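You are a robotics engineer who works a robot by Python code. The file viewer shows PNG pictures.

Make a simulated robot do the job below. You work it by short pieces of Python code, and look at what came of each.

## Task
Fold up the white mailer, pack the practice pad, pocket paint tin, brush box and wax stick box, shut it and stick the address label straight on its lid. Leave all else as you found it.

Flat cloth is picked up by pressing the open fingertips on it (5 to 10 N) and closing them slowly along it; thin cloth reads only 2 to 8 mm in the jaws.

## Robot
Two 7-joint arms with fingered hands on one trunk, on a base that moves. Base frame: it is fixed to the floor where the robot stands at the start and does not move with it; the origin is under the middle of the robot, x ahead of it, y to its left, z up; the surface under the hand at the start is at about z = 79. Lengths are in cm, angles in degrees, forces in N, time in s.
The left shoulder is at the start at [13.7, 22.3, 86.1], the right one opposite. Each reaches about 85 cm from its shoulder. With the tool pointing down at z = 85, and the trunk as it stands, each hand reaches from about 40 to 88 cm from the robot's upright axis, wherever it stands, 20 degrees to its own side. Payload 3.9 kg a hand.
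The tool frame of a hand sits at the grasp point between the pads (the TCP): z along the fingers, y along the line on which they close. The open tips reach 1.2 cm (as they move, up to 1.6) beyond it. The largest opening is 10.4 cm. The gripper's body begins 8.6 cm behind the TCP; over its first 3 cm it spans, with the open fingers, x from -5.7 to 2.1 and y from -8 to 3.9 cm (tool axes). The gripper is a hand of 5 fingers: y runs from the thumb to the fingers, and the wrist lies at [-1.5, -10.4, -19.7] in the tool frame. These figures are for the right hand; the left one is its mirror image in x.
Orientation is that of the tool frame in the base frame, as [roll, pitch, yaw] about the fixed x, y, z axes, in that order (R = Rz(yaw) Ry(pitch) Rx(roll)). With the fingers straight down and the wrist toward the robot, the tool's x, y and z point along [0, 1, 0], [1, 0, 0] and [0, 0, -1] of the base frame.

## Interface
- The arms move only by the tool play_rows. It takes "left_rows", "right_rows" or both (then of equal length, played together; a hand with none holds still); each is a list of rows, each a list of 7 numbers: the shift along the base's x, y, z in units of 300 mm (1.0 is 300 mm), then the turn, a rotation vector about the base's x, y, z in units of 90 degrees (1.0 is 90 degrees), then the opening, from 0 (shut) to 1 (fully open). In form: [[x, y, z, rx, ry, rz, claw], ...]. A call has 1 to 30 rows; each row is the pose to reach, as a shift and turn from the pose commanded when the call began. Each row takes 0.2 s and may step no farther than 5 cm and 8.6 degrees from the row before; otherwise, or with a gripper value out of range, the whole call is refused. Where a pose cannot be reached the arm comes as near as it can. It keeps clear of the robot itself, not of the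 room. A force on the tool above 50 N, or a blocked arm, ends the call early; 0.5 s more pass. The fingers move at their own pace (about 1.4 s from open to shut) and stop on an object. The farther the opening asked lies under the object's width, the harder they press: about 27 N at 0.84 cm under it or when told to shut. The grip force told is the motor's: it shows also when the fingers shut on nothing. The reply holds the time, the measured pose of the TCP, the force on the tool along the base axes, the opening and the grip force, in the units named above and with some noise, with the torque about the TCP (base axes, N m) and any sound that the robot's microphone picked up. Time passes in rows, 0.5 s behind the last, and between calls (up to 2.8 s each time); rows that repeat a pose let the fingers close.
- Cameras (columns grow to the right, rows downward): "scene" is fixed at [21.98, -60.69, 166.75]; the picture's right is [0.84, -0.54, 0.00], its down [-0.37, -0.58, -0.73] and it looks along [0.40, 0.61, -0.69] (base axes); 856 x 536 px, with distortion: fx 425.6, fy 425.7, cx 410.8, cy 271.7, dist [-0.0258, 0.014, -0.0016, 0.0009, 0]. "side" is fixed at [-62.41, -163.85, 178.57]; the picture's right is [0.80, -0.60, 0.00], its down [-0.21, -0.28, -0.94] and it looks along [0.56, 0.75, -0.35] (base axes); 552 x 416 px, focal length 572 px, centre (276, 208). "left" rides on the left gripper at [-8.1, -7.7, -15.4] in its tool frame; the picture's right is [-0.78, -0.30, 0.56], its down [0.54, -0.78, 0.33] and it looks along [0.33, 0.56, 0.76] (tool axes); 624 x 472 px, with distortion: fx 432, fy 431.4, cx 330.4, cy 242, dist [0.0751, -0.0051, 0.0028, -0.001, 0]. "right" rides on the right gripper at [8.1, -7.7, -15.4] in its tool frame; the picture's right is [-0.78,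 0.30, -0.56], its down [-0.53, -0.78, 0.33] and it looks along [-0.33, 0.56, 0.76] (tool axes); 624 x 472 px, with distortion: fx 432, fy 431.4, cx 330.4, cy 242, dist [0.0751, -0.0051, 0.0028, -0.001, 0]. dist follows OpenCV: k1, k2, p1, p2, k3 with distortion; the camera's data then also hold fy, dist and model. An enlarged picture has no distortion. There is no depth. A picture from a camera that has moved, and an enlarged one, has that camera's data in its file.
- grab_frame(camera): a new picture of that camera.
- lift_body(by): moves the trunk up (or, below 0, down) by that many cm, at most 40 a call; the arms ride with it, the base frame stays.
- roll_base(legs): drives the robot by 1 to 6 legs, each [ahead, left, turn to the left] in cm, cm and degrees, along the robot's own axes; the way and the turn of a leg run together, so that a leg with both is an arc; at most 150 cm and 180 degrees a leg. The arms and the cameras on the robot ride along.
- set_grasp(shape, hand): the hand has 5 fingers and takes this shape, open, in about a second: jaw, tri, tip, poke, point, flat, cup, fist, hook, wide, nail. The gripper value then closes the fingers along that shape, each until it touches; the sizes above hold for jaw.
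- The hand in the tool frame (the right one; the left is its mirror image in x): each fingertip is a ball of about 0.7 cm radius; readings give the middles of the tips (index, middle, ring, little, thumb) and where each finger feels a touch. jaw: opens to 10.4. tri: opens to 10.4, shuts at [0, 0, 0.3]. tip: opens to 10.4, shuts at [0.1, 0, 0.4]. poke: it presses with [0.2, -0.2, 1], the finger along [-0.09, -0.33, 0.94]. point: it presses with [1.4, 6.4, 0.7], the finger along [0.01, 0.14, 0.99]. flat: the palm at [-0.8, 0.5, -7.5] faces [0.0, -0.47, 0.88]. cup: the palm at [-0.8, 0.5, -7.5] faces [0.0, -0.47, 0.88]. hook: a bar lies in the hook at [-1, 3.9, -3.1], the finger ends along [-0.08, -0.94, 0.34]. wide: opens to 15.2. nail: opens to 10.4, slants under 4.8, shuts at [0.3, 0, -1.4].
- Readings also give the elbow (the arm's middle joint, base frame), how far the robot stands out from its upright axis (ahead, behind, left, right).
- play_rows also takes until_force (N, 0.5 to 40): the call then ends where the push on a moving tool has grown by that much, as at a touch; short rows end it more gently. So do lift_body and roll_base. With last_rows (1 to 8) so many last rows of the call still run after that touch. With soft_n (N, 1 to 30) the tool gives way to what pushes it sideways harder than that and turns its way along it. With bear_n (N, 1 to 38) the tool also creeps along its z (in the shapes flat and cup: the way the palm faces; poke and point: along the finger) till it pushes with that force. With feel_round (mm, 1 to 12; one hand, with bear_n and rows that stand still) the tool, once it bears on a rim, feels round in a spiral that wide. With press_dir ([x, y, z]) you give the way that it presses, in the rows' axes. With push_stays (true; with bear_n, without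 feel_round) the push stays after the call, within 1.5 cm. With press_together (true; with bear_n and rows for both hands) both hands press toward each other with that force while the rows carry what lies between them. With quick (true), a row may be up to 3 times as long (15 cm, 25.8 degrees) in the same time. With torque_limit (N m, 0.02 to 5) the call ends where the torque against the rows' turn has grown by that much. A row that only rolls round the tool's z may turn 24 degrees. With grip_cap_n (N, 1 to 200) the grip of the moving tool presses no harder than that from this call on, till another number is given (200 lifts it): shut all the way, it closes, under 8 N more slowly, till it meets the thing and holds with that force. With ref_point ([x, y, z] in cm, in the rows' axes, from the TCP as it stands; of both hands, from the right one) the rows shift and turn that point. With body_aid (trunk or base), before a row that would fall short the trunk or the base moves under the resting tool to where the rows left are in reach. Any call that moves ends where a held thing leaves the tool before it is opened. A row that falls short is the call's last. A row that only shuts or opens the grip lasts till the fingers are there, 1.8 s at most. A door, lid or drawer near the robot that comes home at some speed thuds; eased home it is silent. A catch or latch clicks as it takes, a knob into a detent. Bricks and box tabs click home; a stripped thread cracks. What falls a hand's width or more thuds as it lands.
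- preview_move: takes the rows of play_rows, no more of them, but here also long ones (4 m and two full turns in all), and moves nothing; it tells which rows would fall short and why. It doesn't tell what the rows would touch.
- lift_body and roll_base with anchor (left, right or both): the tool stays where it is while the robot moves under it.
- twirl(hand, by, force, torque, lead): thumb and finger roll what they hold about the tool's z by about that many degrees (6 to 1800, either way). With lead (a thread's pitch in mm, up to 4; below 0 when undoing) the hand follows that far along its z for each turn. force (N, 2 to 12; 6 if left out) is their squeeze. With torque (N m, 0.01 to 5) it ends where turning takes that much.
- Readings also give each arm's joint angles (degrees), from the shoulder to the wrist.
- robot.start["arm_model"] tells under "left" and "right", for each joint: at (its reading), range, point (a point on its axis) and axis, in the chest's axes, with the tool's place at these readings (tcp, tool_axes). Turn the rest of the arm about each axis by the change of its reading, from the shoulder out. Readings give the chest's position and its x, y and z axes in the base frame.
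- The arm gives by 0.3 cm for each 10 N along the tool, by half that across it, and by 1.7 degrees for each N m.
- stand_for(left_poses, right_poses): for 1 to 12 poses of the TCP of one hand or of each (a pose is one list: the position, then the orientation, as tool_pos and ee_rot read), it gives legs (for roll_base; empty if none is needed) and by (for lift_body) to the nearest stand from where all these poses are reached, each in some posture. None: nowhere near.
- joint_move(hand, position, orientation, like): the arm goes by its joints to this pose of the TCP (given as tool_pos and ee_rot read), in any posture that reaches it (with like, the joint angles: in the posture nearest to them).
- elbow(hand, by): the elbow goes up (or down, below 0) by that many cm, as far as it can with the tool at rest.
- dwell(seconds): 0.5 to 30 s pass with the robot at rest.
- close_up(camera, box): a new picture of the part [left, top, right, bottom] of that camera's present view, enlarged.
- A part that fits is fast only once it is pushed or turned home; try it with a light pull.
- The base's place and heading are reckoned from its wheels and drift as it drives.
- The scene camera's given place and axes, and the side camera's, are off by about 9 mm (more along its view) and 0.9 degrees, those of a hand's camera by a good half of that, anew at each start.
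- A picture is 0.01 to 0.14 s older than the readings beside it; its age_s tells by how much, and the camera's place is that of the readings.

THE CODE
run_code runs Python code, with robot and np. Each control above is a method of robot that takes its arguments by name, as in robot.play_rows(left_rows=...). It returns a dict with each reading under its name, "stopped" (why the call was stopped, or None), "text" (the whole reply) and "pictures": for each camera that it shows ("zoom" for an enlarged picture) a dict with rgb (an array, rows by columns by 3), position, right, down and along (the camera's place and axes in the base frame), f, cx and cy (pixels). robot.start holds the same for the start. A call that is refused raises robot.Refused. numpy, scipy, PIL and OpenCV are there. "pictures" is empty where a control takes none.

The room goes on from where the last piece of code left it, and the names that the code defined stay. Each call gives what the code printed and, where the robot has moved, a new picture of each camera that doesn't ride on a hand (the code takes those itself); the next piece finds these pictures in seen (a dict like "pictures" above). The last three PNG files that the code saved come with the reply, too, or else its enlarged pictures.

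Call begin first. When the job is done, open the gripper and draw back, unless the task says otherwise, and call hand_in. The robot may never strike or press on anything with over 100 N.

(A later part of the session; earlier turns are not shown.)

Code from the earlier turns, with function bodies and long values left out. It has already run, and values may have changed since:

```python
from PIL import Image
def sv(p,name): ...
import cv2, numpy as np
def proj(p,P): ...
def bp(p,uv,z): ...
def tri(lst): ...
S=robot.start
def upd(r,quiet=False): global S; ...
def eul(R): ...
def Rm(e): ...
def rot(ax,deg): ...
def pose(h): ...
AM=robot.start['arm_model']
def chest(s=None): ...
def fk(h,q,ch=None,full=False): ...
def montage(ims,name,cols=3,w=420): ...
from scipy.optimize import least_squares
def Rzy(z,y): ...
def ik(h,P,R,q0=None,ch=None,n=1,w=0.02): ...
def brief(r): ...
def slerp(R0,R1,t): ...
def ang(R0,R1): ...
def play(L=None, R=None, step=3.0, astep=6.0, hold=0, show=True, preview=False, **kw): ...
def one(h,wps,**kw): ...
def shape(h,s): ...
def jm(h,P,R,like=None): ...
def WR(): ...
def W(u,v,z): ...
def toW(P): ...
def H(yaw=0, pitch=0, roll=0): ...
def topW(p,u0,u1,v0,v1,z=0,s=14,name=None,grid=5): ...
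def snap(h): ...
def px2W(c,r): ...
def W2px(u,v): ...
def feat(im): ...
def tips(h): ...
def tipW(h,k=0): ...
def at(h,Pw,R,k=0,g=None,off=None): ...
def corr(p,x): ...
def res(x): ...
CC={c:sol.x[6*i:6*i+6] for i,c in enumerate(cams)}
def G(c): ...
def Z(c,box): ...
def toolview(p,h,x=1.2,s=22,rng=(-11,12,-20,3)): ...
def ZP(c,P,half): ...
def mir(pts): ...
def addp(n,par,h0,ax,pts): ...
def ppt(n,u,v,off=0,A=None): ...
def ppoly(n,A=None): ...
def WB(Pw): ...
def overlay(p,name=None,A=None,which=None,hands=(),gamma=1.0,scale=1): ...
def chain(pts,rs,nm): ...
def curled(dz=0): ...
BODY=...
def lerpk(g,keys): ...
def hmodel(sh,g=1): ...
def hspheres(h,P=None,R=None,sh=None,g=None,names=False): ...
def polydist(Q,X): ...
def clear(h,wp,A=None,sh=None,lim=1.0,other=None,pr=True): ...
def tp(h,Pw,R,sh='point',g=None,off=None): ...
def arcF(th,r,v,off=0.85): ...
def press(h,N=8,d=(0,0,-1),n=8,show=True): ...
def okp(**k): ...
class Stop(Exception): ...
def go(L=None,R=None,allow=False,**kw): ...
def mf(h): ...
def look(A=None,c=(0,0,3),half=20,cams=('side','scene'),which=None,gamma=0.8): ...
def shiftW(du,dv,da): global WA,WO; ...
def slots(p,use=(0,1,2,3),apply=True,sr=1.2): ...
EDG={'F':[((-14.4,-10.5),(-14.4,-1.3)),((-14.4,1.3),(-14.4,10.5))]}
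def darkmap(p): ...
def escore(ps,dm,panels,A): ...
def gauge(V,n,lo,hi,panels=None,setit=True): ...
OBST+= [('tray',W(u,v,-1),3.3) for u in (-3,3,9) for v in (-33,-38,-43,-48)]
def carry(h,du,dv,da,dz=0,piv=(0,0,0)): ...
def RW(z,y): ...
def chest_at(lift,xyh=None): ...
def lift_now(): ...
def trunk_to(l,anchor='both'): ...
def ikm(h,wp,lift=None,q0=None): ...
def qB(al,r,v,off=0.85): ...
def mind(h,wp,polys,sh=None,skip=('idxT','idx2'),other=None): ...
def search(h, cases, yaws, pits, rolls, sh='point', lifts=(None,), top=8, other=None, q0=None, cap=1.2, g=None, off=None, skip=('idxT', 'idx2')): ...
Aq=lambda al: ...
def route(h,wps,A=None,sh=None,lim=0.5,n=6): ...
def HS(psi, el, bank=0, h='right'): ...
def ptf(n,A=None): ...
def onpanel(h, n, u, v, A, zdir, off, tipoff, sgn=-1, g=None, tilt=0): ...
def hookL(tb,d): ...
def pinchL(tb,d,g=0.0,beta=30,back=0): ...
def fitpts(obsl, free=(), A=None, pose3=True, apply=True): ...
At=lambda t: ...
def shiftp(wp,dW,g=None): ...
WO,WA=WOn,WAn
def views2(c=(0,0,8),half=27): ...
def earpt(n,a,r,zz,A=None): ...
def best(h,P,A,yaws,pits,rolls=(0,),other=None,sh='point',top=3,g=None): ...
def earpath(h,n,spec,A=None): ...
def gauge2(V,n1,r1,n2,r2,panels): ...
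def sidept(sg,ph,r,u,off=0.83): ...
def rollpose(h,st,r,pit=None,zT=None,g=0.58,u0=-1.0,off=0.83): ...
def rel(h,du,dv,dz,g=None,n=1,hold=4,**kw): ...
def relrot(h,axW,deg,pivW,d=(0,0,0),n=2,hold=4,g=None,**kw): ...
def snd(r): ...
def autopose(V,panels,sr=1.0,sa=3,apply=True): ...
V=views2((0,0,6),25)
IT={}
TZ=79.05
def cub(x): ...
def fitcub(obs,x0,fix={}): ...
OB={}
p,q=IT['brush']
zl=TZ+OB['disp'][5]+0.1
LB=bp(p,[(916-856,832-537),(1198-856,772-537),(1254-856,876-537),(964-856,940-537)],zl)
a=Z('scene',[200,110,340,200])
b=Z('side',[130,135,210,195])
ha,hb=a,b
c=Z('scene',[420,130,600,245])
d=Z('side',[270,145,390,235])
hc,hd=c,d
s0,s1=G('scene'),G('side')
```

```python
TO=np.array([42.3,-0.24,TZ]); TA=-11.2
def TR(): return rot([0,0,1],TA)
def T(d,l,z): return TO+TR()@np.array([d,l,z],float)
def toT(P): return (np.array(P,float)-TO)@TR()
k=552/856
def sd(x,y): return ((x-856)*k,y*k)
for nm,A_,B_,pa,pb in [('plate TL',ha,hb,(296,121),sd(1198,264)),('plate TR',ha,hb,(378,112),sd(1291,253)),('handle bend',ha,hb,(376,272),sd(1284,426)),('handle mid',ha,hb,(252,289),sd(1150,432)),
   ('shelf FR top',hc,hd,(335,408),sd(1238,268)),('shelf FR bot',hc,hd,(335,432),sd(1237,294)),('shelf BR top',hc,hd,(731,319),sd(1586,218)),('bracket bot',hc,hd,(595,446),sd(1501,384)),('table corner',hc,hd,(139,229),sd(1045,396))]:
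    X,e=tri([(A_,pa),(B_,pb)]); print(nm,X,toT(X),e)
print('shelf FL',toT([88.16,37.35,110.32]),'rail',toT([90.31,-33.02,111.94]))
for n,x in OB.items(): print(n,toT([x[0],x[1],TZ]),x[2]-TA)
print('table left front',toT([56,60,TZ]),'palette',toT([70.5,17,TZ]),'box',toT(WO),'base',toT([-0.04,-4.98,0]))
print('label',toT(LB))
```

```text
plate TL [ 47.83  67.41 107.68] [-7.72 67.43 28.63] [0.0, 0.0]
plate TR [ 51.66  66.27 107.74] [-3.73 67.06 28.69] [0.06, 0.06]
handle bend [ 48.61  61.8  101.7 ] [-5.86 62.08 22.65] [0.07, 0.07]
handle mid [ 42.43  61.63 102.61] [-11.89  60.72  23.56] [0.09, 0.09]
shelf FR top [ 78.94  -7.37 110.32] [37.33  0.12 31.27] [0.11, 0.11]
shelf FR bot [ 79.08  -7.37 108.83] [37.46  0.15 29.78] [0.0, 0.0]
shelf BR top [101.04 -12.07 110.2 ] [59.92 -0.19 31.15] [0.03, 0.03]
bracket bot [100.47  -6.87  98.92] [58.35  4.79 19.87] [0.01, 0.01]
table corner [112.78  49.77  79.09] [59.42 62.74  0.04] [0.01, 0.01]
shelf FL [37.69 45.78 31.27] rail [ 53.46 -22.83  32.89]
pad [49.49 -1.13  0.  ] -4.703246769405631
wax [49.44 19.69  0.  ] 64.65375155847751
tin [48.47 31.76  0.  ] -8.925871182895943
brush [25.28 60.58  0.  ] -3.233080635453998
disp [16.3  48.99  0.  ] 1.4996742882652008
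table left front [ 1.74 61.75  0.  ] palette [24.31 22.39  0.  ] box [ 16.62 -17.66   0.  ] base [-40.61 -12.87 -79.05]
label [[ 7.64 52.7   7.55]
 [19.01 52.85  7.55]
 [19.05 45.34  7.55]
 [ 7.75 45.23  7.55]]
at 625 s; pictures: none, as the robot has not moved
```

```python
a=Z('scene',[80,330,420,536]); Image.fromarray((255*(a['rgb']/255.)**0.55).astype(np.uint8)).save('a.png')
b=Z('side',[0,250,330,416]); Image.fromarray(cv2.resize((255*(b['rgb']/255.)**0.55).astype(np.uint8),None,fx=2,fy=2,interpolation=cv2.INTER_CUBIC)).save('b.png')
print(AM['left']['range']); print(BODY); print(CC)
print({k:v for k,v in robot.start.items() if k in('stands out','trunk travel left (down, up)')}); print(S['stands out'])
```

```text
[[-66.0, 170.0], [-23.0, 147.0], [-147.0, 147.0], [2.0, 144.0], [-164.0, 164.0], [-115.0, 115.0], [-172.0, 172.0]]
[(array([  1. ,  -4.5, -11. ]), np.float64(1.6), 'palm0'), (array([  1.  ,  -3.78, -10.73]), np.float64(1.5666666666666667), 'palm0'), (array([  1.  ,  -3.06, -10.47]), np.float64(1.5333333333333334), 'palm0'), (array([  1.  ,  -2.33, -10.2 ]), np.float64(1.5), 'palm0'), (array([ 1.  , -1.61, -9.93]), np.float64(1.4666666666666668), 'palm0'), (array([ 1.  , -0.89, -9.67]), np.float64(1.4333333333333333), 'palm0'), (array([ 1.  , -0.17, -9.4 ]), np.float64(1.4000000000000001), 'palm0'), (array([ 1.  ,  0.56, -9.13]), np.float64(1.3666666666666667), 'palm0'), (array([ 1.  ,  1.28, -8.87]), np.float64(1.3333333333333335), 'palm0'), (array([ 1. ,  2. , -8.6]), 1.3, 'palmT'), (array([ -0.8,  -4.5, -11. ]), np.float64(1.6), 'palm0'), (array([ -0.8 ,  -3.78, -10.73]), np.float64(1.5666666666666667), 'palm0'), (array([ -0.8 ,  -3.06, -10.47]), np.float64(1.5333333333333334), 'palm0'), (array([ -0.8 ,  -2.33, -10.2 ]), np.float64(1.5), 'palm0'), (array([-0.8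 , -1.61, -9.93]), np.float64(1.4666666666666668), 'palm0'), (array([-0.8 , -0.89, -9.67]), np.float64(1.4333333333333333), 'palm0'), (array([-0.8 , -0.17, -9.4 ]), np.float64(1.4000000000000001), 'palm0'), (array([-0.8 ,  0.56, -9.13]), np.float64(1.3666666666666667), 'palm0'), (array([-0.8 ,  1.28, -8.87]), np.float64(1.3333333333333335), 'palm0'), (array([-0.8,  2. , -8.6]), 1.3, 'palmT'), (array([ -2.6,  -4.5, -11. ]), np.float64(1.6), 'palm0'), (array([ -2.6 ,  -3.82, -10.73]), np.float64(1.5666666666666667), 'palm0'), (array([ -2.6 ,  -3.14, -10.47]), np.float64(1.5333333333333334), 'palm0'), (array([ -2.6 ,  -2.47, -10.2 ]), np.float64(1.5), 'palm0'), (array([-2.6 , -1.79, -9.93]), np.float64(1.4666666666666668), 'palm0'), (array([-2.6 , -1.11, -9.67]), np.float64(1.4333333333333333), 'palm0'), (array([-2.6 , -0.43, -9.4 ]), np.float64(1.4000000000000001), 'palm0'), (array([-2.6 ,  0.24, -9.13]), np.float64(1.3666666666666667), 'palm0'), (array([-2.6 ,  0.92, -8.87]), np.float64(1.3333333333333335), 'palm0'), (array([-2.6,  1.6, -8.6]), 1.3, 'palmT'), (array([ -4.5,  -4.5, -11. ]), np.float64(1.6), 'palm0'), (array([ -4.5,  -3.8, -10.7]), np.float64(1.5625), 'palm0'), (array([ -4.5 ,  -3.09, -10.4 ]), np.float64(1.5250000000000001), 'palm0'), (array([ -4.5 ,  -2.39, -10.1 ]), np.float64(1.4875), 'palm0'), (array([-4.5 , -1.69, -9.8 ]), np.float64(1.4500000000000002), 'palm0'), (array([-4.5 , -0.98, -9.5 ]), np.float64(1.4125), 'palm0'), (array([-4.5 , -0.28, -9.2 ]), np.float64(1.375), 'palm0'), (array([-4.5 ,  0.42, -8.9 ]), np.float64(1.3375), 'palm0'), (array([-4.5 ,  1.12, -8.6 ]), 1.3, 'palmT'), (array([ -1.5,  -5.6, -13. ]), np.float64(3.1), 'wrist0'), (array([ -1.5 ,  -6.1 , -13.77]), np.float64(3.2666666666666666), 'wrist0'), (array([ -1.5 ,  -6.6 , -14.53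]), np.float64(3.4333333333333336), 'wrist0'), (array([ -1.5,  -7.1, -15.3]), np.float64(3.6), 'wrist1'), (array([ -1.5 ,  -7.57, -15.93]), np.float64(3.742857142857143), 'wrist1'), (array([ -1.5 ,  -8.04, -16.56]), np.float64(3.8857142857142857), 'wrist1'), (array([ -1.5 ,  -8.51, -17.19]), np.float64(4.0285714285714285), 'wrist1'), (array([ -1.5 ,  -8.99, -17.81]), np.float64(4.171428571428571), 'wrist1'), (array([ -1.5 ,  -9.46, -18.44]), np.float64(4.314285714285714), 'wrist1'), (array([ -1.5 ,  -9.93, -19.07]), np.float64(4.457142857142857), 'wrist1'), (array([ -1.5, -10.4, -19.7]), 4.6, 'wristT'), (array([  2. ,  -7.2, -15.5]), np.float64(1.2), 'brk0'), (array([  2.72,  -7.32, -15.61]), np.float64(1.2), 'brk0'), (array([  3.44,  -7.44, -15.72]), np.float64(1.2), 'brk0'), (array([  4.17,  -7.57, -15.83]), np.float64(1.2), 'brk0'), (array([  4.89,  -7.69, -15.94]), np.float64(1.2), 'brk0'), (array([  5.61,  -7.81, -16.06]), np.float64(1.2), 'brk0'), (array([  6.33,  -7.93, -16.17]), np.float64(1.2), 'brk0'), (array([  7.06,  -8.06, -16.28]), np.float64(1.2), 'brk0'), (array([  7.78,  -8.18, -16.39]), np.float64(1.2), 'brk0'), (array([  8.5,  -8.3, -16.5]), 1.2, 'brkT'), (array([  8.5,  -8.3, -16.3]), 2.6, 'cam')]
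{'left': array([ 0.02,  0.22,  0.52,  0.07,  0.01, -0.19]), 'right': array([ 0.22,  0.29, -0.01,  0.19, -0.27, -0.88]), 'scene': array([ 0.69, -0.75,  0.63,  0.12,  0.24,  0.17]), 'side': array([-0.1 , -0.54,  0.01, -0.64, -0.31,  0.14])}
{'trunk travel left (down, up)': [-2.5, 36.6], 'stands out': [50.8, 46.2, 56.4, 40.8]}
[51.8, 35.2, 57.1, 52.0]
at 625 s; pictures: a.png, b.png
```

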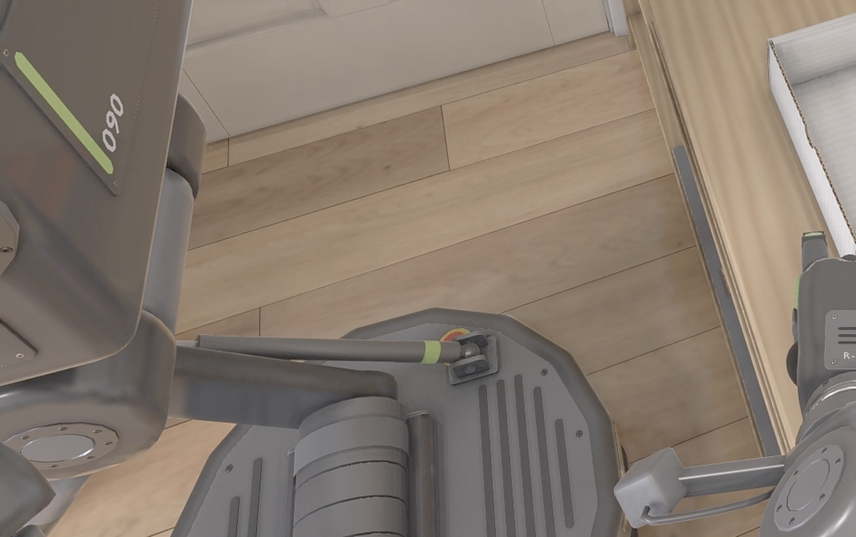

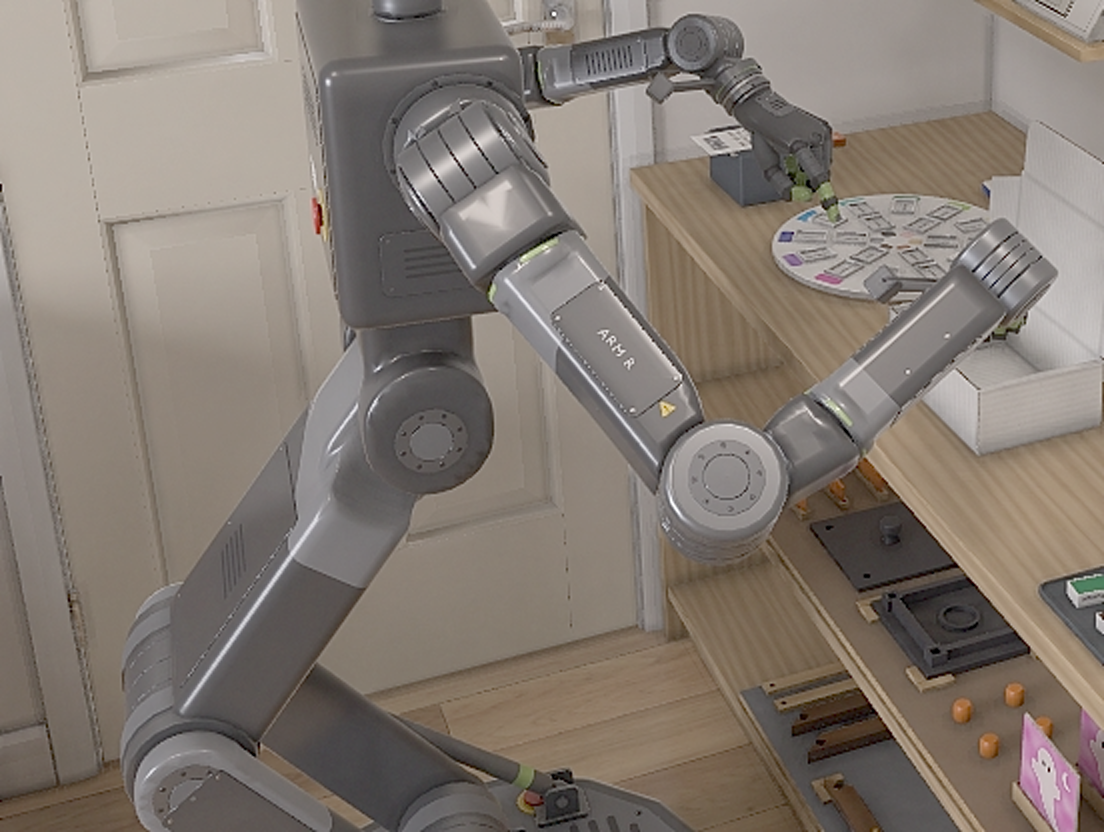

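```python
print(tri([(a,(432,351)),(b,(525/2,776/2))]), tri([(a,(543,372)),(b,(630/2,818/2))]), tri([(a,(455,335)),(b,(527/2,802/2))]))
def toR(P):
    x,y,hd=S['robot x, y, heading']; return (np.array(P)-[x,y,0])@rot([0,0,1],hd)
for z in (20,23,26):
    Q=toR(bp(a,[(170,536),(210,455),(237,425),(355,330),(440,309),(510,316),(570,352),(610,420),(622,480),(617,536)],z))
    print(z,np.c_[Q[:,:2],np.hypot(Q[:,0],Q[:,1])].round(1).tolist())
print(toT(tri([(a,(674,148)),(b,(740/2,692/2))])[0]),tri([(a,(674,148)),(b,(740/2,692/2))]))
print(toT(bp(a,[(632,47),(700,260),(760,450)],0)))
```

```text
(array([10.63,  8.97, 30.81]), [0.04, 0.04]) (array([20.93,  2.63, 23.69]), [0.36, 0.36]) (array([12.96, 13.85, 22.55]), [0.25, 0.25])
20 [[-26.5, 8.2, 27.7], [-22.9, 16.4, 28.1], [-20.0, 19.1, 27.6], [-5.8, 27.3, 28.0], [5.3, 27.0, 27.5], [14.4, 23.2, 27.3], [21.7, 16.0, 26.9], [25.6, 5.9, 26.2], [25.9, -1.5, 26.0], [24.4, -7.3, 25.5]]
23 [[-25.2, 7.1, 26.1], [-21.7, 15.0, 26.4], [-18.8, 17.7, 25.9], [-5.0, 25.8, 26.3], [5.9, 25.5, 26.1], [14.9, 21.8, 26.4], [22.0, 14.7, 26.4], [25.8, 4.8, 26.2], [26.1, -2.4, 26.3], [24.6, -8.1, 25.9]]
26 [[-23.9, 6.0, 24.6], [-20.4, 13.7, 24.6], [-17.7, 16.4, 24.1], [-4.1, 24.3, 24.6], [6.6, 23.9, 24.8], [15.3, 20.3, 25.4], [22.3, 13.4, 26.0], [26.0, 3.7, 26.3], [26.4, -3.3, 26.6], [24.9, -8.9, 26.5]]
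[  4.31  31.8  -68.22] (array([52.71, 30.12, 10.83]), [0.11, 0.11])
[[  3.68  62.35 -79.05]
 [  3.65  16.92 -79.05]
 [  3.54 -13.47 -79.05]]
at 625 s; pictures: none, as the robot has not moved
```

```python
def HT(yaw=0,pitch=0,roll=0): return TR()@WR().T@H(yaw,pitch,roll)
ENV={'table':[0,60,-90,62.5,-79,0],'back':[60,99,-200,200,-99,200],'lwall':[-200,99,63.3,99,-99,200],'handle':[-19,-4,59.5,70,21,25],
 'shelf':[37.3,60,0,46,29.8,31.3],'sheet':[38.5,60,1,45,31,58],'brk1':[57.5,60,3.5,6.5,19.5,30],'brk2':[57.5,60,39.5,42.5,19.5,30],'rail':[52,60,-90,-22,31,35],
 'disp':[10.6,21.9,43,55,0,7.7],'label':[7.5,12,45,53,7.2,7.8]}
CYL={'palette':(24.3,22.4,16,2.2),'candle':(*toT(OBST[0][1])[:2],2.5,6),'cup':(*toT(OBST[1][1])[:2],4.6,7)}
def envd(C,r,A=None,box=True):
    X=toT(C); o={}
    for n,b in ENV.items():
        lo=np.array(b[0::2]);hi=np.array(b[1::2]); q=np.maximum(lo-X,X-hi)
        o[n]=np.linalg.norm(np.maximum(q,0),axis=1)+np.minimum(q.max(1),0)-r
    for n,(x,y,rr,hh) in CYL.items():
        q=np.c_[np.hypot(X[:,0]-x,X[:,1]-y)-rr,X[:,2]-hh]; o[n]=np.linalg.norm(np.maximum(q,0),axis=1)+np.minimum(q.max(1),0)-r
    if box:
        Y=toW(C)
        for n in ['F','B','lid','tuck','wL','wR','oL','oR','iL','iR','sL','sR']: o[n]=polydist(ppoly(n,A),Y)-r-.12
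    return o
def armsph(h,q,ch=None):
    P,R,pts,ax=fk(h,q,ch,True); sh,el,wr=pts[1],pts[3],pts[5]
    C=np.vstack([np.linspace(sh,el,8),np.linspace(el,wr,9)[1:]]); r=np.r_[7,6.5,5.5,5,5,5,5.5,6,5.5,4.5,4.3,4.2,4.2,4.2,4.4,4.6]
    return C,r,['upper']*7+['elbow']+['fore']*8
def near(C,r,nm,lim,A=None,box=True):
    o=envd(C,r,A,box); return [(n,nm[d.argmin()],round(float(d.min()),1)) for n,d in o.items() if d.min()<lim]
def armnow(h,lim=6): return near(*armsph(h,S[h+'_joint angles']),lim)
def stand(d,l,hd): P=T(d,l,0); return (P[0],P[1],hd+TA)
def item(n): x=OB[n]; return toT([x[0],x[1],TZ]),x[2]-TA
pc,pa=item('pad'); tc,ta=item('tin'); wc,wa=item('wax')
PS={'pad':(T(pc[0],pc[1],1.1),HT(pa-90)),'tin':(T(tc[0],tc[1],1.1),HT(ta-90)),'wax':(T(wc[0],wc[1],1.1),HT(wa-90)),'box':(W(0,0,1.4),H(0))}
QN=[70,45,-65,105,50,-60,25]
for st in [(-29,15,-45),(-29,10,-30),(-29,20,-60)]:
  for lf in (0,6,12):
    ch=chest_at(lf,stand(*st)); print(st,lf,'shoulder',toT(fk('left',QN,ch,True)[2][1]).round(0))
    for n,(P,R) in PS.items():
        s=ik('left',P,R,q0=QN,ch=ch)
        if not s: print('   ',n,'-'); continue
        print('   ',n,s[0][0].round().astype(int).tolist(),round(s[0][1]),near(*armsph('left',s[0][0],ch),5))
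```

```text
(-29, 15, -45) 0 shoulder [-4. 21.  7.]
    pad [122, 54, -66, 50, 104, -90, -50] 25 [('table', 'upper', 0.9), ('back', 'fore', 3.6), ('shelf', 'fore', 4.4), ('brk1', 'fore', 1.6), ('palette', 'upper', 0.8)]
    tin [-1, 103, 36, 39, 129, -106, -88] 9 [('table', 'upper', 1.1), ('back', 'fore', 3.8), ('shelf', 'fore', 4.4), ('brk2', 'fore', 1.3), ('disp', 'elbow', 0.6), ('palette', 'upper', 3.0)]
    wax [12, 89, 42, 91, 77, -82, 18] 33 [('table', 'upper', 0.6), ('shelf', 'fore', 4.4), ('disp', 'elbow', -6.4), ('label', 'upper', 1.3), ('palette', 'upper', 0.5)]
    box [151, 21, -103, 106, 90, -103, 122] 12 [('table', 'upper', 1.1), ('palette', 'upper', 4.9)]
(-29, 15, -45) 6 shoulder [-6. 23. 15.]
    pad [105, 50, -62, 44, 101, -84, -57] 31 [('back', 'fore', 3.6), ('shelf', 'fore', 4.4), ('brk1', 'fore', 1.6)]
    tin [-28, 102, 44, 39, 136, -96, -94] 19 [('back', 'fore', 3.8), ('shelf', 'fore', 4.4), ('brk2', 'fore', 1.3)]
    wax [28, 97, -5, 91, 83, -59, 23] 50 [('shelf', 'fore', 4.4)]
    box [136, 19, -109, 104, 82, -96, 125] 19 []
(-29, 15, -45) 12 shoulder [-8. 26. 22.]
    pad [92, 40, -52, 27, 93, -82, -68] 25 [('back', 'fore', 3.6), ('shelf', 'fore', 4.4), ('brk1', 'fore', 1.6)]
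    tin [84, 73, -58, 30, 112, -98, -96] 17 [('back', 'fore', 3.8), ('shelf', 'fore', 4.4), ('brk2', 'fore', 1.3)]
    wax [47, 83, -30, 86, 70, -59, 23] 56 [('shelf', 'fore', 4.4)]
    box [118, 18, -111, 99, 71, -93, 125] 22 []
(-29, 10, -30) 0 shoulder [-6. 23.  7.]
    pad [123, 31, -65, 34, 102, -92, -58] 23 [('table', 'upper', 1.3), ('back', 'fore', 3.6), ('shelf', 'fore', 4.4), ('brk1', 'fore', 1.6), ('palette', 'upper', 1.7)]
    tin [133, 57, -80, 21, 110, -113, -93] 2 [('table', 'upper', 1.7), ('back', 'fore', 3.8), ('shelf', 'fore', 4.4), ('brk2', 'fore', 1.3), ('disp', 'elbow', 2.7), ('palette', 'upper', 3.0)]
    wax [116, 71, -63, 85, 76, -80, 16] 35 [('table', 'upper', 1.2), ('shelf', 'fore', 4.4), ('disp', 'elbow', -5.7), ('label', 'upper', 0.9), ('palette', 'upper', 0.9)]
    box [149, 8, -98, 101, 89, -100, 118] 15 [('table', 'upper', 2.6)]
(-29, 10, -30) 6 shoulder [-9. 24. 15.]
    pad [111, 22, -54, 16, 90, -89, -71] 14 [('back', 'fore', 3.6), ('shelf', 'fore', 4.4), ('brk1', 'fore', 1.7)]
    tin [114, 49, -47, 9, 81, -110, -103] 5 [('back', 'fore', 4.1), ('shelf', 'fore', 4.4), ('brk2', 'fore', 1.6)]
    wax [99, 69, -64, 82, 74, -69, 17] 46 [('shelf', 'fore', 4.4), ('disp', 'elbow', -0.5), ('label', 'upper', 1.8)]
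    box [135, 7, -105, 100, 80, -94, 120] 21 []
(-29, 10, -30) 12 shoulder [-12.  26.  22.]
    pad -
    tin -
    wax [81, 64, -60, 76, 69, -61, 15] 54 [('shelf', 'fore', 4.4), ('disp', 'elbow', 3.7), ('label', 'elbow', 4.6)]
    box [116, 6, -107, 95, 69, -91, 120] 24 []
(-29, 20, -60) 0 shoulder [-3. 20.  7.]
    pad [118, 72, -59, 55, 101, -92, -48] 23 [('table', 'upper', 0.7), ('back', 'fore', 3.6), ('shelf', 'fore', 4.4), ('brk1', 'fore', 1.6), ('palette', 'elbow', 0.1)]
    tin [73, 106, -38, 40, 128, -107, -89] 8 [('table', 'upper', 0.7), ('back', 'fore', 3.8), ('shelf', 'fore', 4.4), ('brk2', 'fore', 1.3), ('disp', 'elbow', 0.8), ('palette', 'upper', 2.5)]
    wax [94, 114, -53, 93, 89, -69, 19] 33 [('table', 'upper', 0.7), ('shelf', 'fore', 4.4), ('disp', 'elbow', -0.9), ('label', 'upper', 1.3), ('palette', 'upper', 3.2)]
    box [153, 36, -107, 110, 88, -108, 125] 7 [('table', 'upper', 0.7), ('palette', 'upper', 4.2), ('wL', 'fore', 3.4)]
(-29, 20, -60) 6 shoulder [-5. 22. 15.]
    pad [100, 70, -59, 52, 103, -83, -53] 32 [('back', 'fore', 3.6), ('shelf', 'fore', 4.4), ('brk1', 'fore', 1.6)]
    tin [-23, 81, 79, 44, 97, -110, -85] 5 [('back', 'fore', 3.8), ('shelf', 'fore', 4.4), ('brk2', 'fore', 1.3), ('disp', 'elbow', -0.9), ('palette', 'elbow', 4.0)]
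    wax [87, 111, -66, 94, 84, -58, 24] 36 [('shelf', 'fore', 4.4)]
    box [137, 34, -112, 108, 80, -101, 128] 14 []
(-29, 20, -60) 12 shoulder [-6. 25. 22.]
    pad [81, 62, -49, 43, 99, -78, -60] 37 [('back', 'fore', 3.6), ('shelf', 'fore', 4.4), ('brk1', 'fore', 1.6)]
    tin [96, 97, -90, 42, 133, -89, -95] 26 [('back', 'fore', 3.8), ('shelf', 'fore', 3.9), ('brk2', 'fore', 1.3)]
    wax [-14, 66, 49, 92, 57, -74, 17] 41 [('shelf', 'fore', 4.4), ('disp', 'elbow', -2.4), ('label', 'elbow', 1.4), ('palette', 'elbow', 4.9)]
    box [118, 32, -113, 102, 71, -96, 128] 19 []
at 625 s; pictures: none, as the robot has not moved
```

```python
def RB(a,l,z):
    x,y,hd=S['robot x, y, heading']; return np.array([x,y,0])+rot([0,0,1],hd+1e-9)@np.array([a,l,z],float)
def HR(yaw=0,pitch=0,roll=0): return rot([0,0,1],S['robot x, y, heading'][2]+1e-9)@WR().T@H(yaw,pitch,roll)
def drive(d,l,hd,turnfirst=True,**kw):
    x,y,h0=S['robot x, y, heading']; X,Y,h1=stand(d,l,hd); dh=h1-h0
    v=np.array([X-x,Y-y,0])@rot([0,0,1],(h1 if turnfirst else h0)+1e-9)
    legs=[[0,0,dh],[v[0],v[1],0]]
    if not turnfirst: legs=legs[::-1]
    legs=[[float(k) for k in g] for g in legs if np.abs(g).max()>0.3]
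    r=upd(robot.roll_base(legs=legs,**kw)); brief(r); b=r['robot x, y, heading']; print(b,'T',toT([b[0],b[1],0])[:2],b[2]-TA,r['stands out'])
pr=(RB(36,-30,94),HR(15,45),1.0); pl=(RB(46,20,106),HR(-35,25),1.0)
print(ikm('right',pr),ikm('left',pl))
go(L=[pl],R=[pr],hold=0)
shape('left','jaw')
print(armnow('left',15),armnow('right',15), S['stands out'], toR(S['left_elbow']))
```

```text
([-29, 15, 27, 133, 71, -35, -42], 11) ([45, 69, -40, 126, 63, -43, 20], 18)
t=628.8 stopped=None
 L pos[49.66, 1.66, 105.87] rot[155.0, 0.0, 39.2] F[-0.5, 0.6, 0.2] w=9.64 gf=0.0 q[30, 56, -18, 126, 62, -58, 11]
 R pos[26.42, -43.72, 94.24] rot[134.6, -0.1, 89.0] F[0.0, -0.6, 0.5] w=0.03 gf=0.1 q[-32, 20, 24, 133, 70, -29, -38]
 left joints allow a turn about the tool's z of: [200.0, -70.0] | right joints allow a turn about the tool's z of: [30.0, -240.0]
[] [] [52.5, 35.3, 57.3, 42.9] [ 12.55  49.32 105.7 ]
at 630 s; pictures: scene, side
```

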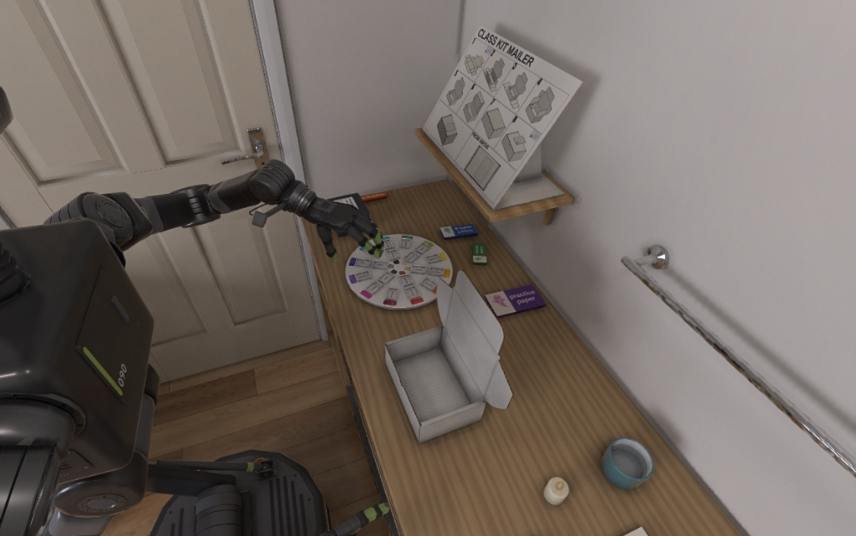

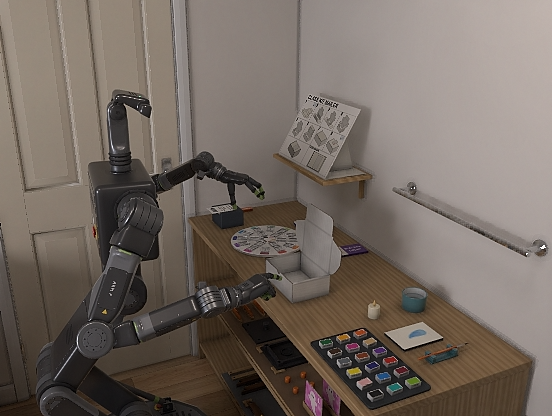

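```python
go(L=[(RB(41,26,109),HR(-35,25),1.0)],show=False)
REF1=G('left'); sv(REF1,'a.png')
def drivecheck(d,l,hd,turnfirst=True,lim=6):
    x,y,h0=S['robot x, y, heading']; X,Y,h1=stand(d,l,hd)
    pts=[]
    for h in('left','right'):
        C,r,nm=hspheres(h,names=True); C2,r2,n2=armsph(h,S[h+'_joint angles']); pts.append((np.vstack([C,C2]),np.r_[r,r2],[h[0]+n for n in nm+n2]))
    C=toR(np.vstack([p[0] for p in pts])); r=np.concatenate([p[1] for p in pts]); nm=pts[0][2]+pts[1][2]
    path=[(x,y,h0+(h1-h0)*t) for t in np.linspace(0,1,6)]+[(x+(X-x)*t,y+(Y-y)*t,h1) for t in np.linspace(0,1,7)] if turnfirst else [(x+(X-x)*t,y+(Y-y)*t,h0) for t in np.linspace(0,1,7)]+[(X,Y,h0+(h1-h0)*t) for t in np.linspace(0,1,6)]
    worst={}
    for a,b,c in path:
        for n,k,dd in near(C@rot([0,0,1],c+1e-9).T+[a,b,0],r,nm,lim):
            if n not in worst or dd<worst[n][1]: worst[n]=(k,dd)
    print('drive near:',worst); return worst
w=drivecheck(-30.5,16,-45,lim=9)
```

```text
drive near: {'tuck': ('llitT', 8.8), 'lwall': ('lelbow', 6.4)}
at 633 s; pictures: scene, side, a.png
```

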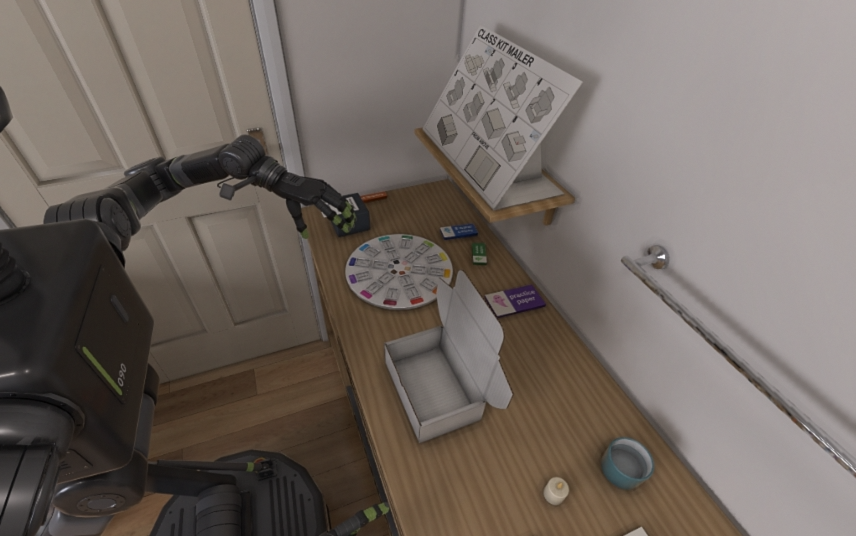

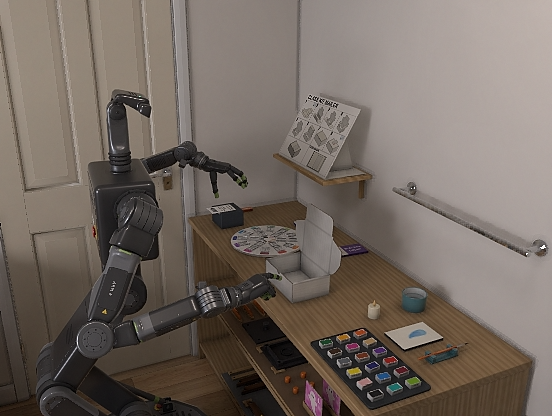

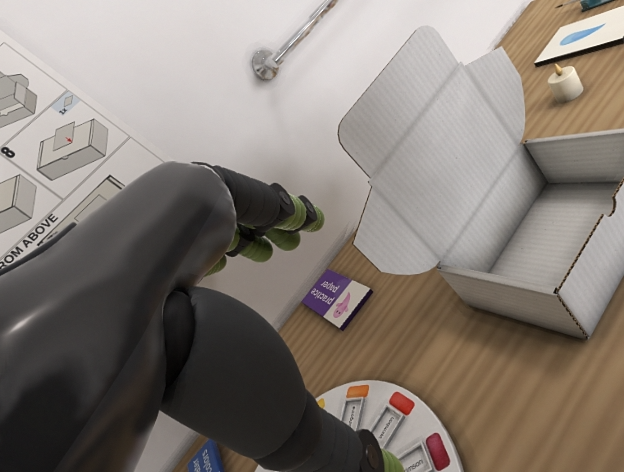

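```python
def ovitems(im,p,scale=1,names=None):
    for n,x in OB.items():
        if names and n not in names: continue
        c=cub(x); top=np.array([c(a,b,1) for a,b in[(-1,-1),(-1,1),(1,1),(1,-1),(-1,-1)]])
        Q=np.vstack([np.linspace(top[i],top[i+1],6) for i in range(4)]); uv=(proj(p,Q)+.5)*scale-.5
        for a,b in zip(uv[:-1],uv[1:]):
            if a[0]>-2000 and b[0]>-2000: cv2.line(im,tuple((a*8).astype(int)),tuple((b*8).astype(int)),(0,255,0),1,cv2.LINE_AA,3)
    return im
def ov(p,name,scale=2,which=None,A=None,gamma=.85):
    im=ovitems(overlay(p,None,A,which=which,gamma=gamma,scale=scale),p,scale); Image.fromarray(im).save(name)
ov(REF1,'a.png')
drive(-30.5,16,-45)
p=G('left'); ov(p,'b.png')
```

```text
t=639.9 stopped=None
 L pos[60.4, 1.66, 109.14] rot[155.0, -0.1, -1.3] F[-0.2, 0.0, 0.3] w=9.78 gf=0.2 q[6, 72, 9, 131, 80, -51, 5]
 R pos[10.9, -25.02, 94.26] rot[134.7, -0.2, 48.5] F[0.2, -0.1, 0.1] w=0.03 gf=0.0 q[-32, 20, 24, 133, 70, -29, -38]
[15.74, 21.38, -56.7] T [-30.25  16.05] -45.5 [48.0, 35.3, 61.4, 42.7]
at 640 s; pictures: scene, side, a.png, b.png
```

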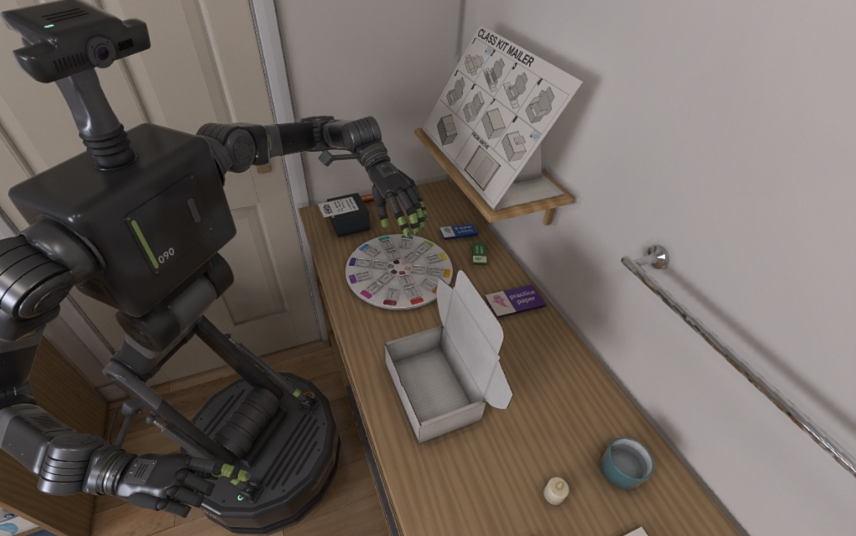

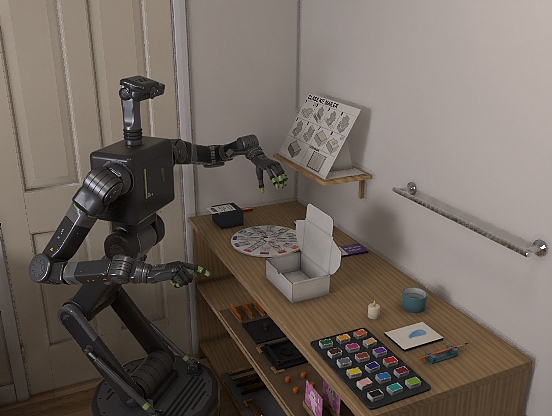

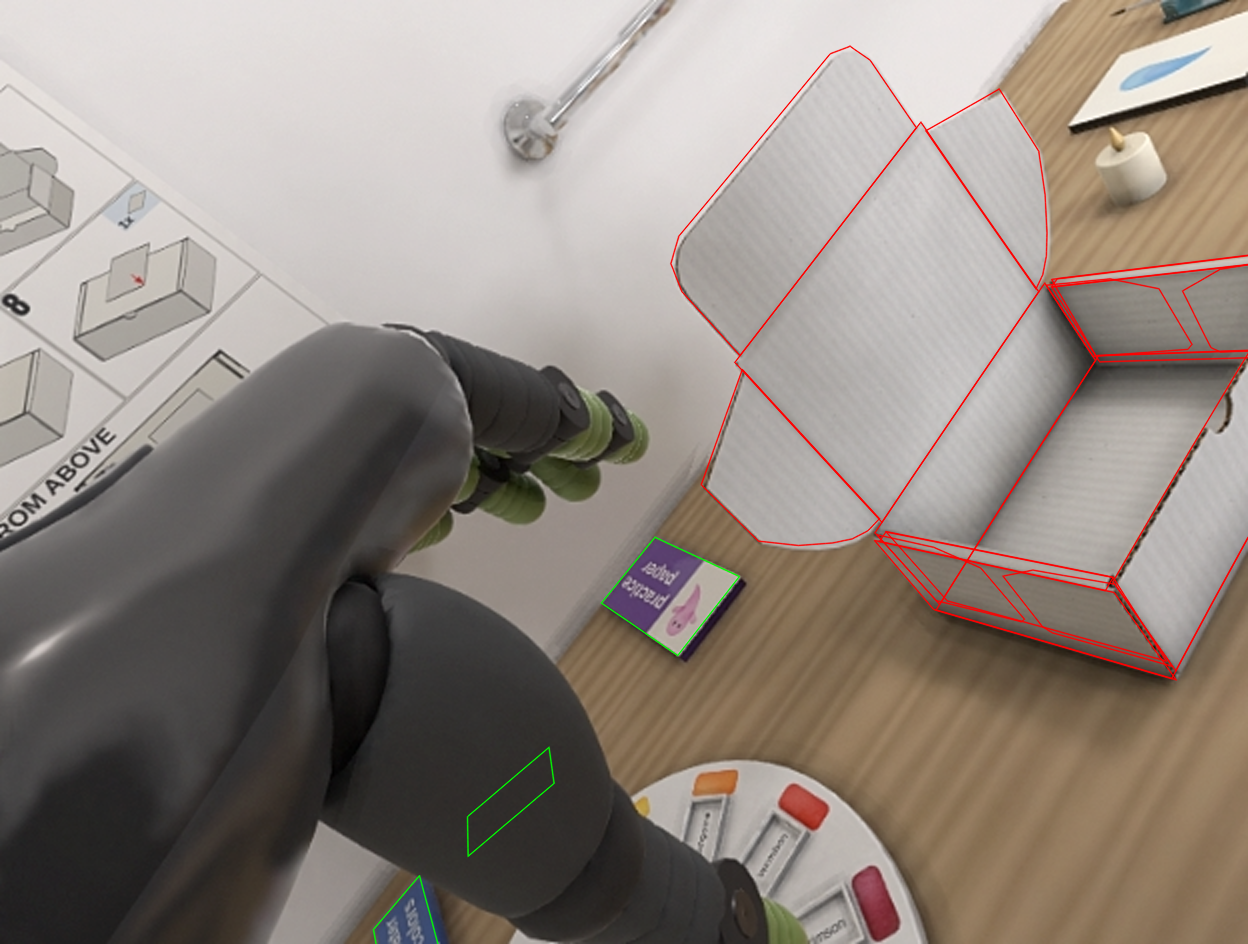

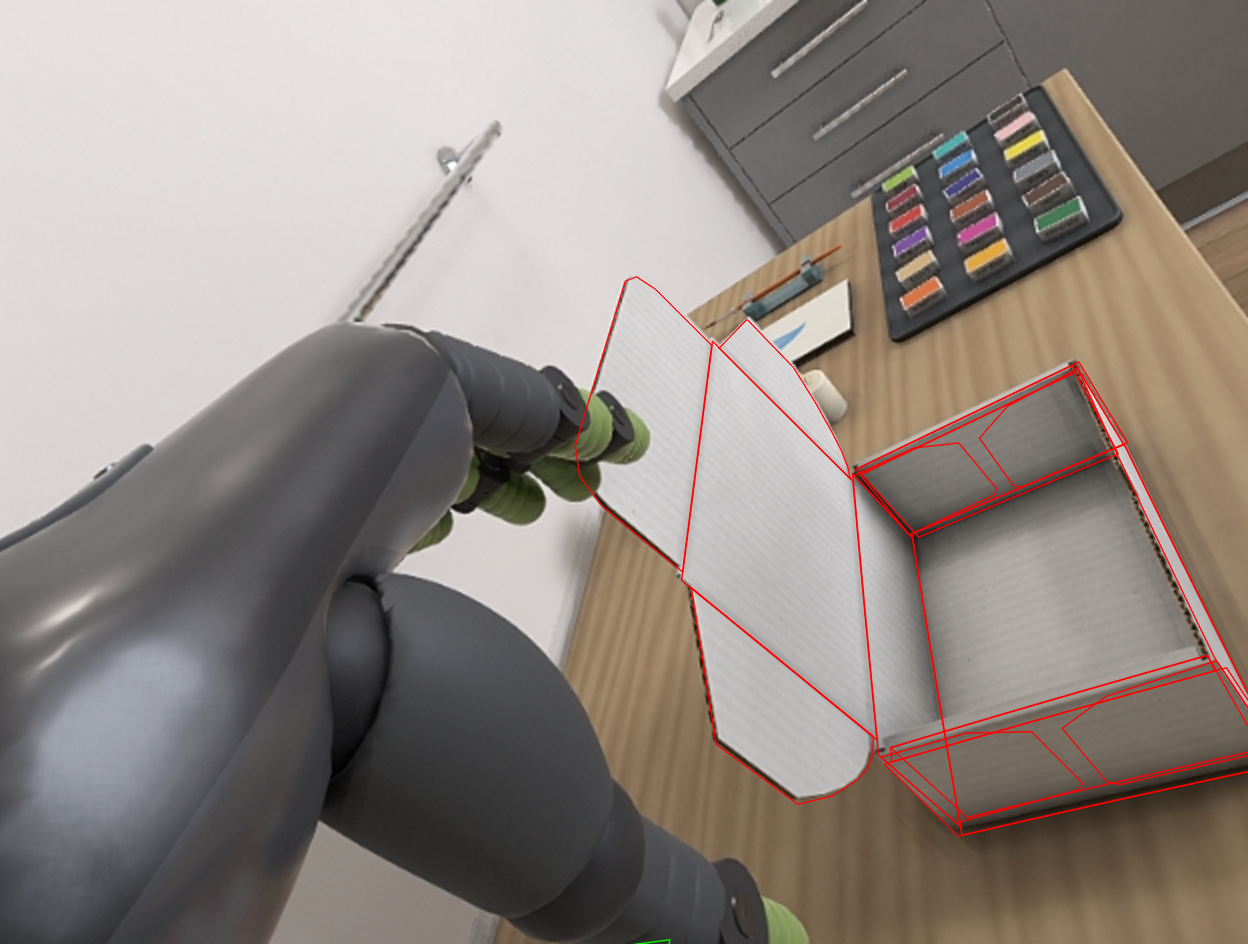

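```python
s0=G('scene'); print(toT(bp(s0,[(106,400),(97,470),(87,530),(200,371)],0)))
a=Z('scene',[0,280,260,536]); Image.fromarray((255*(a['rgb']/255.)**0.55).astype(np.uint8)).save('a.png')
print(toT(RB(-46,15,0)),toT(RB(-46,-15,0)))
sv(G('right'),'b.png')
autopose({'l':p},['F','tuck','wL','wR'],apply=False)
```

```text
[[-92.71  68.66 -79.05]
 [-92.87  37.48 -79.05]
 [-93.64  16.22 -79.05]
 [-54.58  69.63 -79.05]]
[-51.8   59.37 -79.05] [-73.19  38.35 -79.05]
autopose [20.6  0.1 -0.3 -0.6]
at 643 s; pictures: a.png, b.png
```

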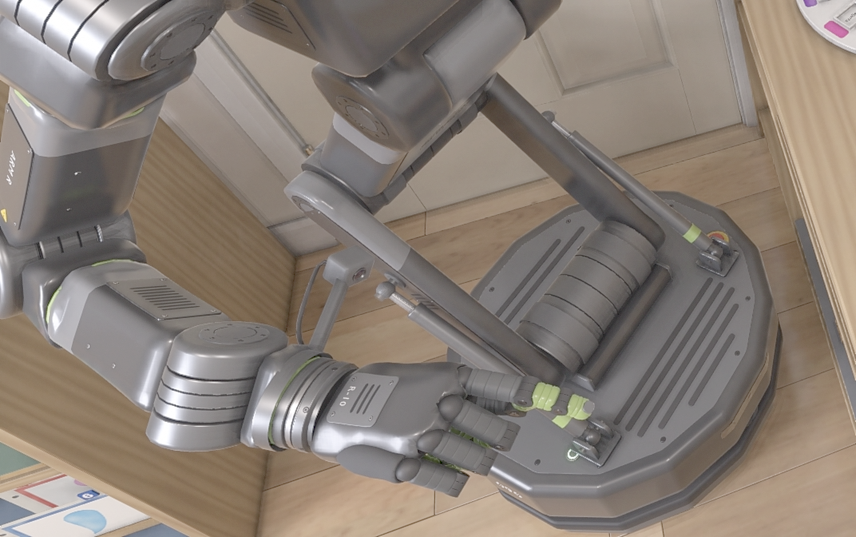

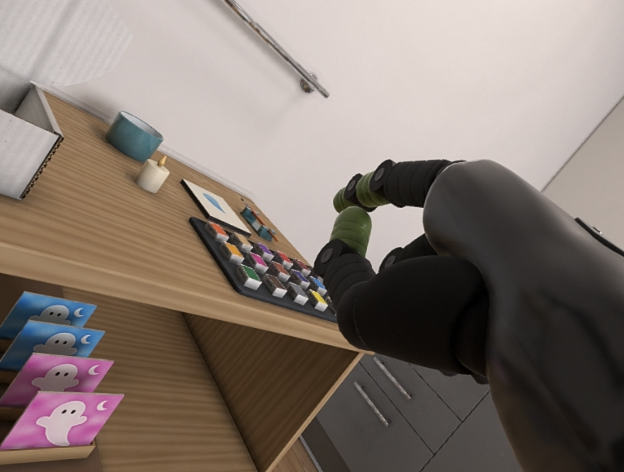

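```python
ENV['book']=[-140,-92,10,70,-99,60]
print(toT(S['left_elbow']))
trunk_to(20,anchor='left'); print(toT(S['left_elbow']),armnow('left',10))
go(L=[(T(25,13,17),HT(-80,5),1.0)],hold=1); print(toT(S['left_elbow']),armnow('left',10))
trunk_to(11,anchor='left'); print(toT(S['left_elbow']),armnow('left',10),armnow('right',10),S['stands out'])
p=G('left'); ov(p,'a.png')
```

```text
[10.96 50.65 32.35]
t=647.1 stopped=None
 L pos[60.17, 1.55, 109.21] rot[155.0, -0.2, -1.3] F[0.3, 0.0, -0.2] w=9.78 gf=0.1 q[26, 87, 8, 130, 97, -52, 10]
 R pos[10.68, -25.06, 84.04] rot[134.6, -0.2, 48.5] F[-0.5, 0.2, -1.2] w=0.03 gf=0.1 q[-42, 36, 22, 136, 57, -9, -16]
[15.82, 21.78, 110.96] [0.5477, -0.8308, -0.0984] [-22.4, 16.7]
[13.31 50.36 31.09] [('lwall', 'elbow', 6.6)]
t=649.2 stopped=None
 L pos[69.37, 7.73, 96.0] rot[175.0, 0.4, -1.5] F[-0.1, -0.1, 0.1] w=9.78 gf=0.0 q[8, 72, 19, 116, 92, -76, -11]
 R pos[10.7, -25.07, 83.99] rot[134.6, -0.2, 48.5] F[0.0, -0.8, -0.4] w=0.03 gf=0.0 q[-42, 37, 22, 136, 55, -9, -14]
 left joints allow a turn about the tool's z of: [170.0, -180.0]
[12.52 49.56 22.55] [('lwall', 'elbow', 7.6), ('shelf', 'fore', 9.1), ('sheet', 'fore', 9.5), ('disp', 'elbow', 8.6), ('label', 'elbow', 8.5)]
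t=651.5 stopped=None
 L pos[69.37, 7.69, 96.06] rot[175.0, 0.4, -1.5] F[0.0, -0.2, 0.8] w=9.78 gf=0.1 q[17, 81, 32, 117, 104, -84, -6]
 R pos[10.77, -25.03, 75.18] rot[134.9, -0.1, 48.6] F[-0.2, 0.5, -0.6] w=0.03 gf=0.0 q[-47, 39, 26, 140, 40, -1, 2]
[17.85, 18.41, 101.49] [0.5358, -0.8129, -0.2281] [-13.4, 25.7]
[16.01 48.06 17.81] [('lwall', 'elbow', 9.3), ('shelf', 'fore', 9.2), ('sheet', 'fore', 9.6), ('disp', 'elbow', 4.2), ('label', 'elbow', 4.6)] [] [48.9, 43.7, 61.6, 51.0]
at 652 s; pictures: scene, side, a.png
```

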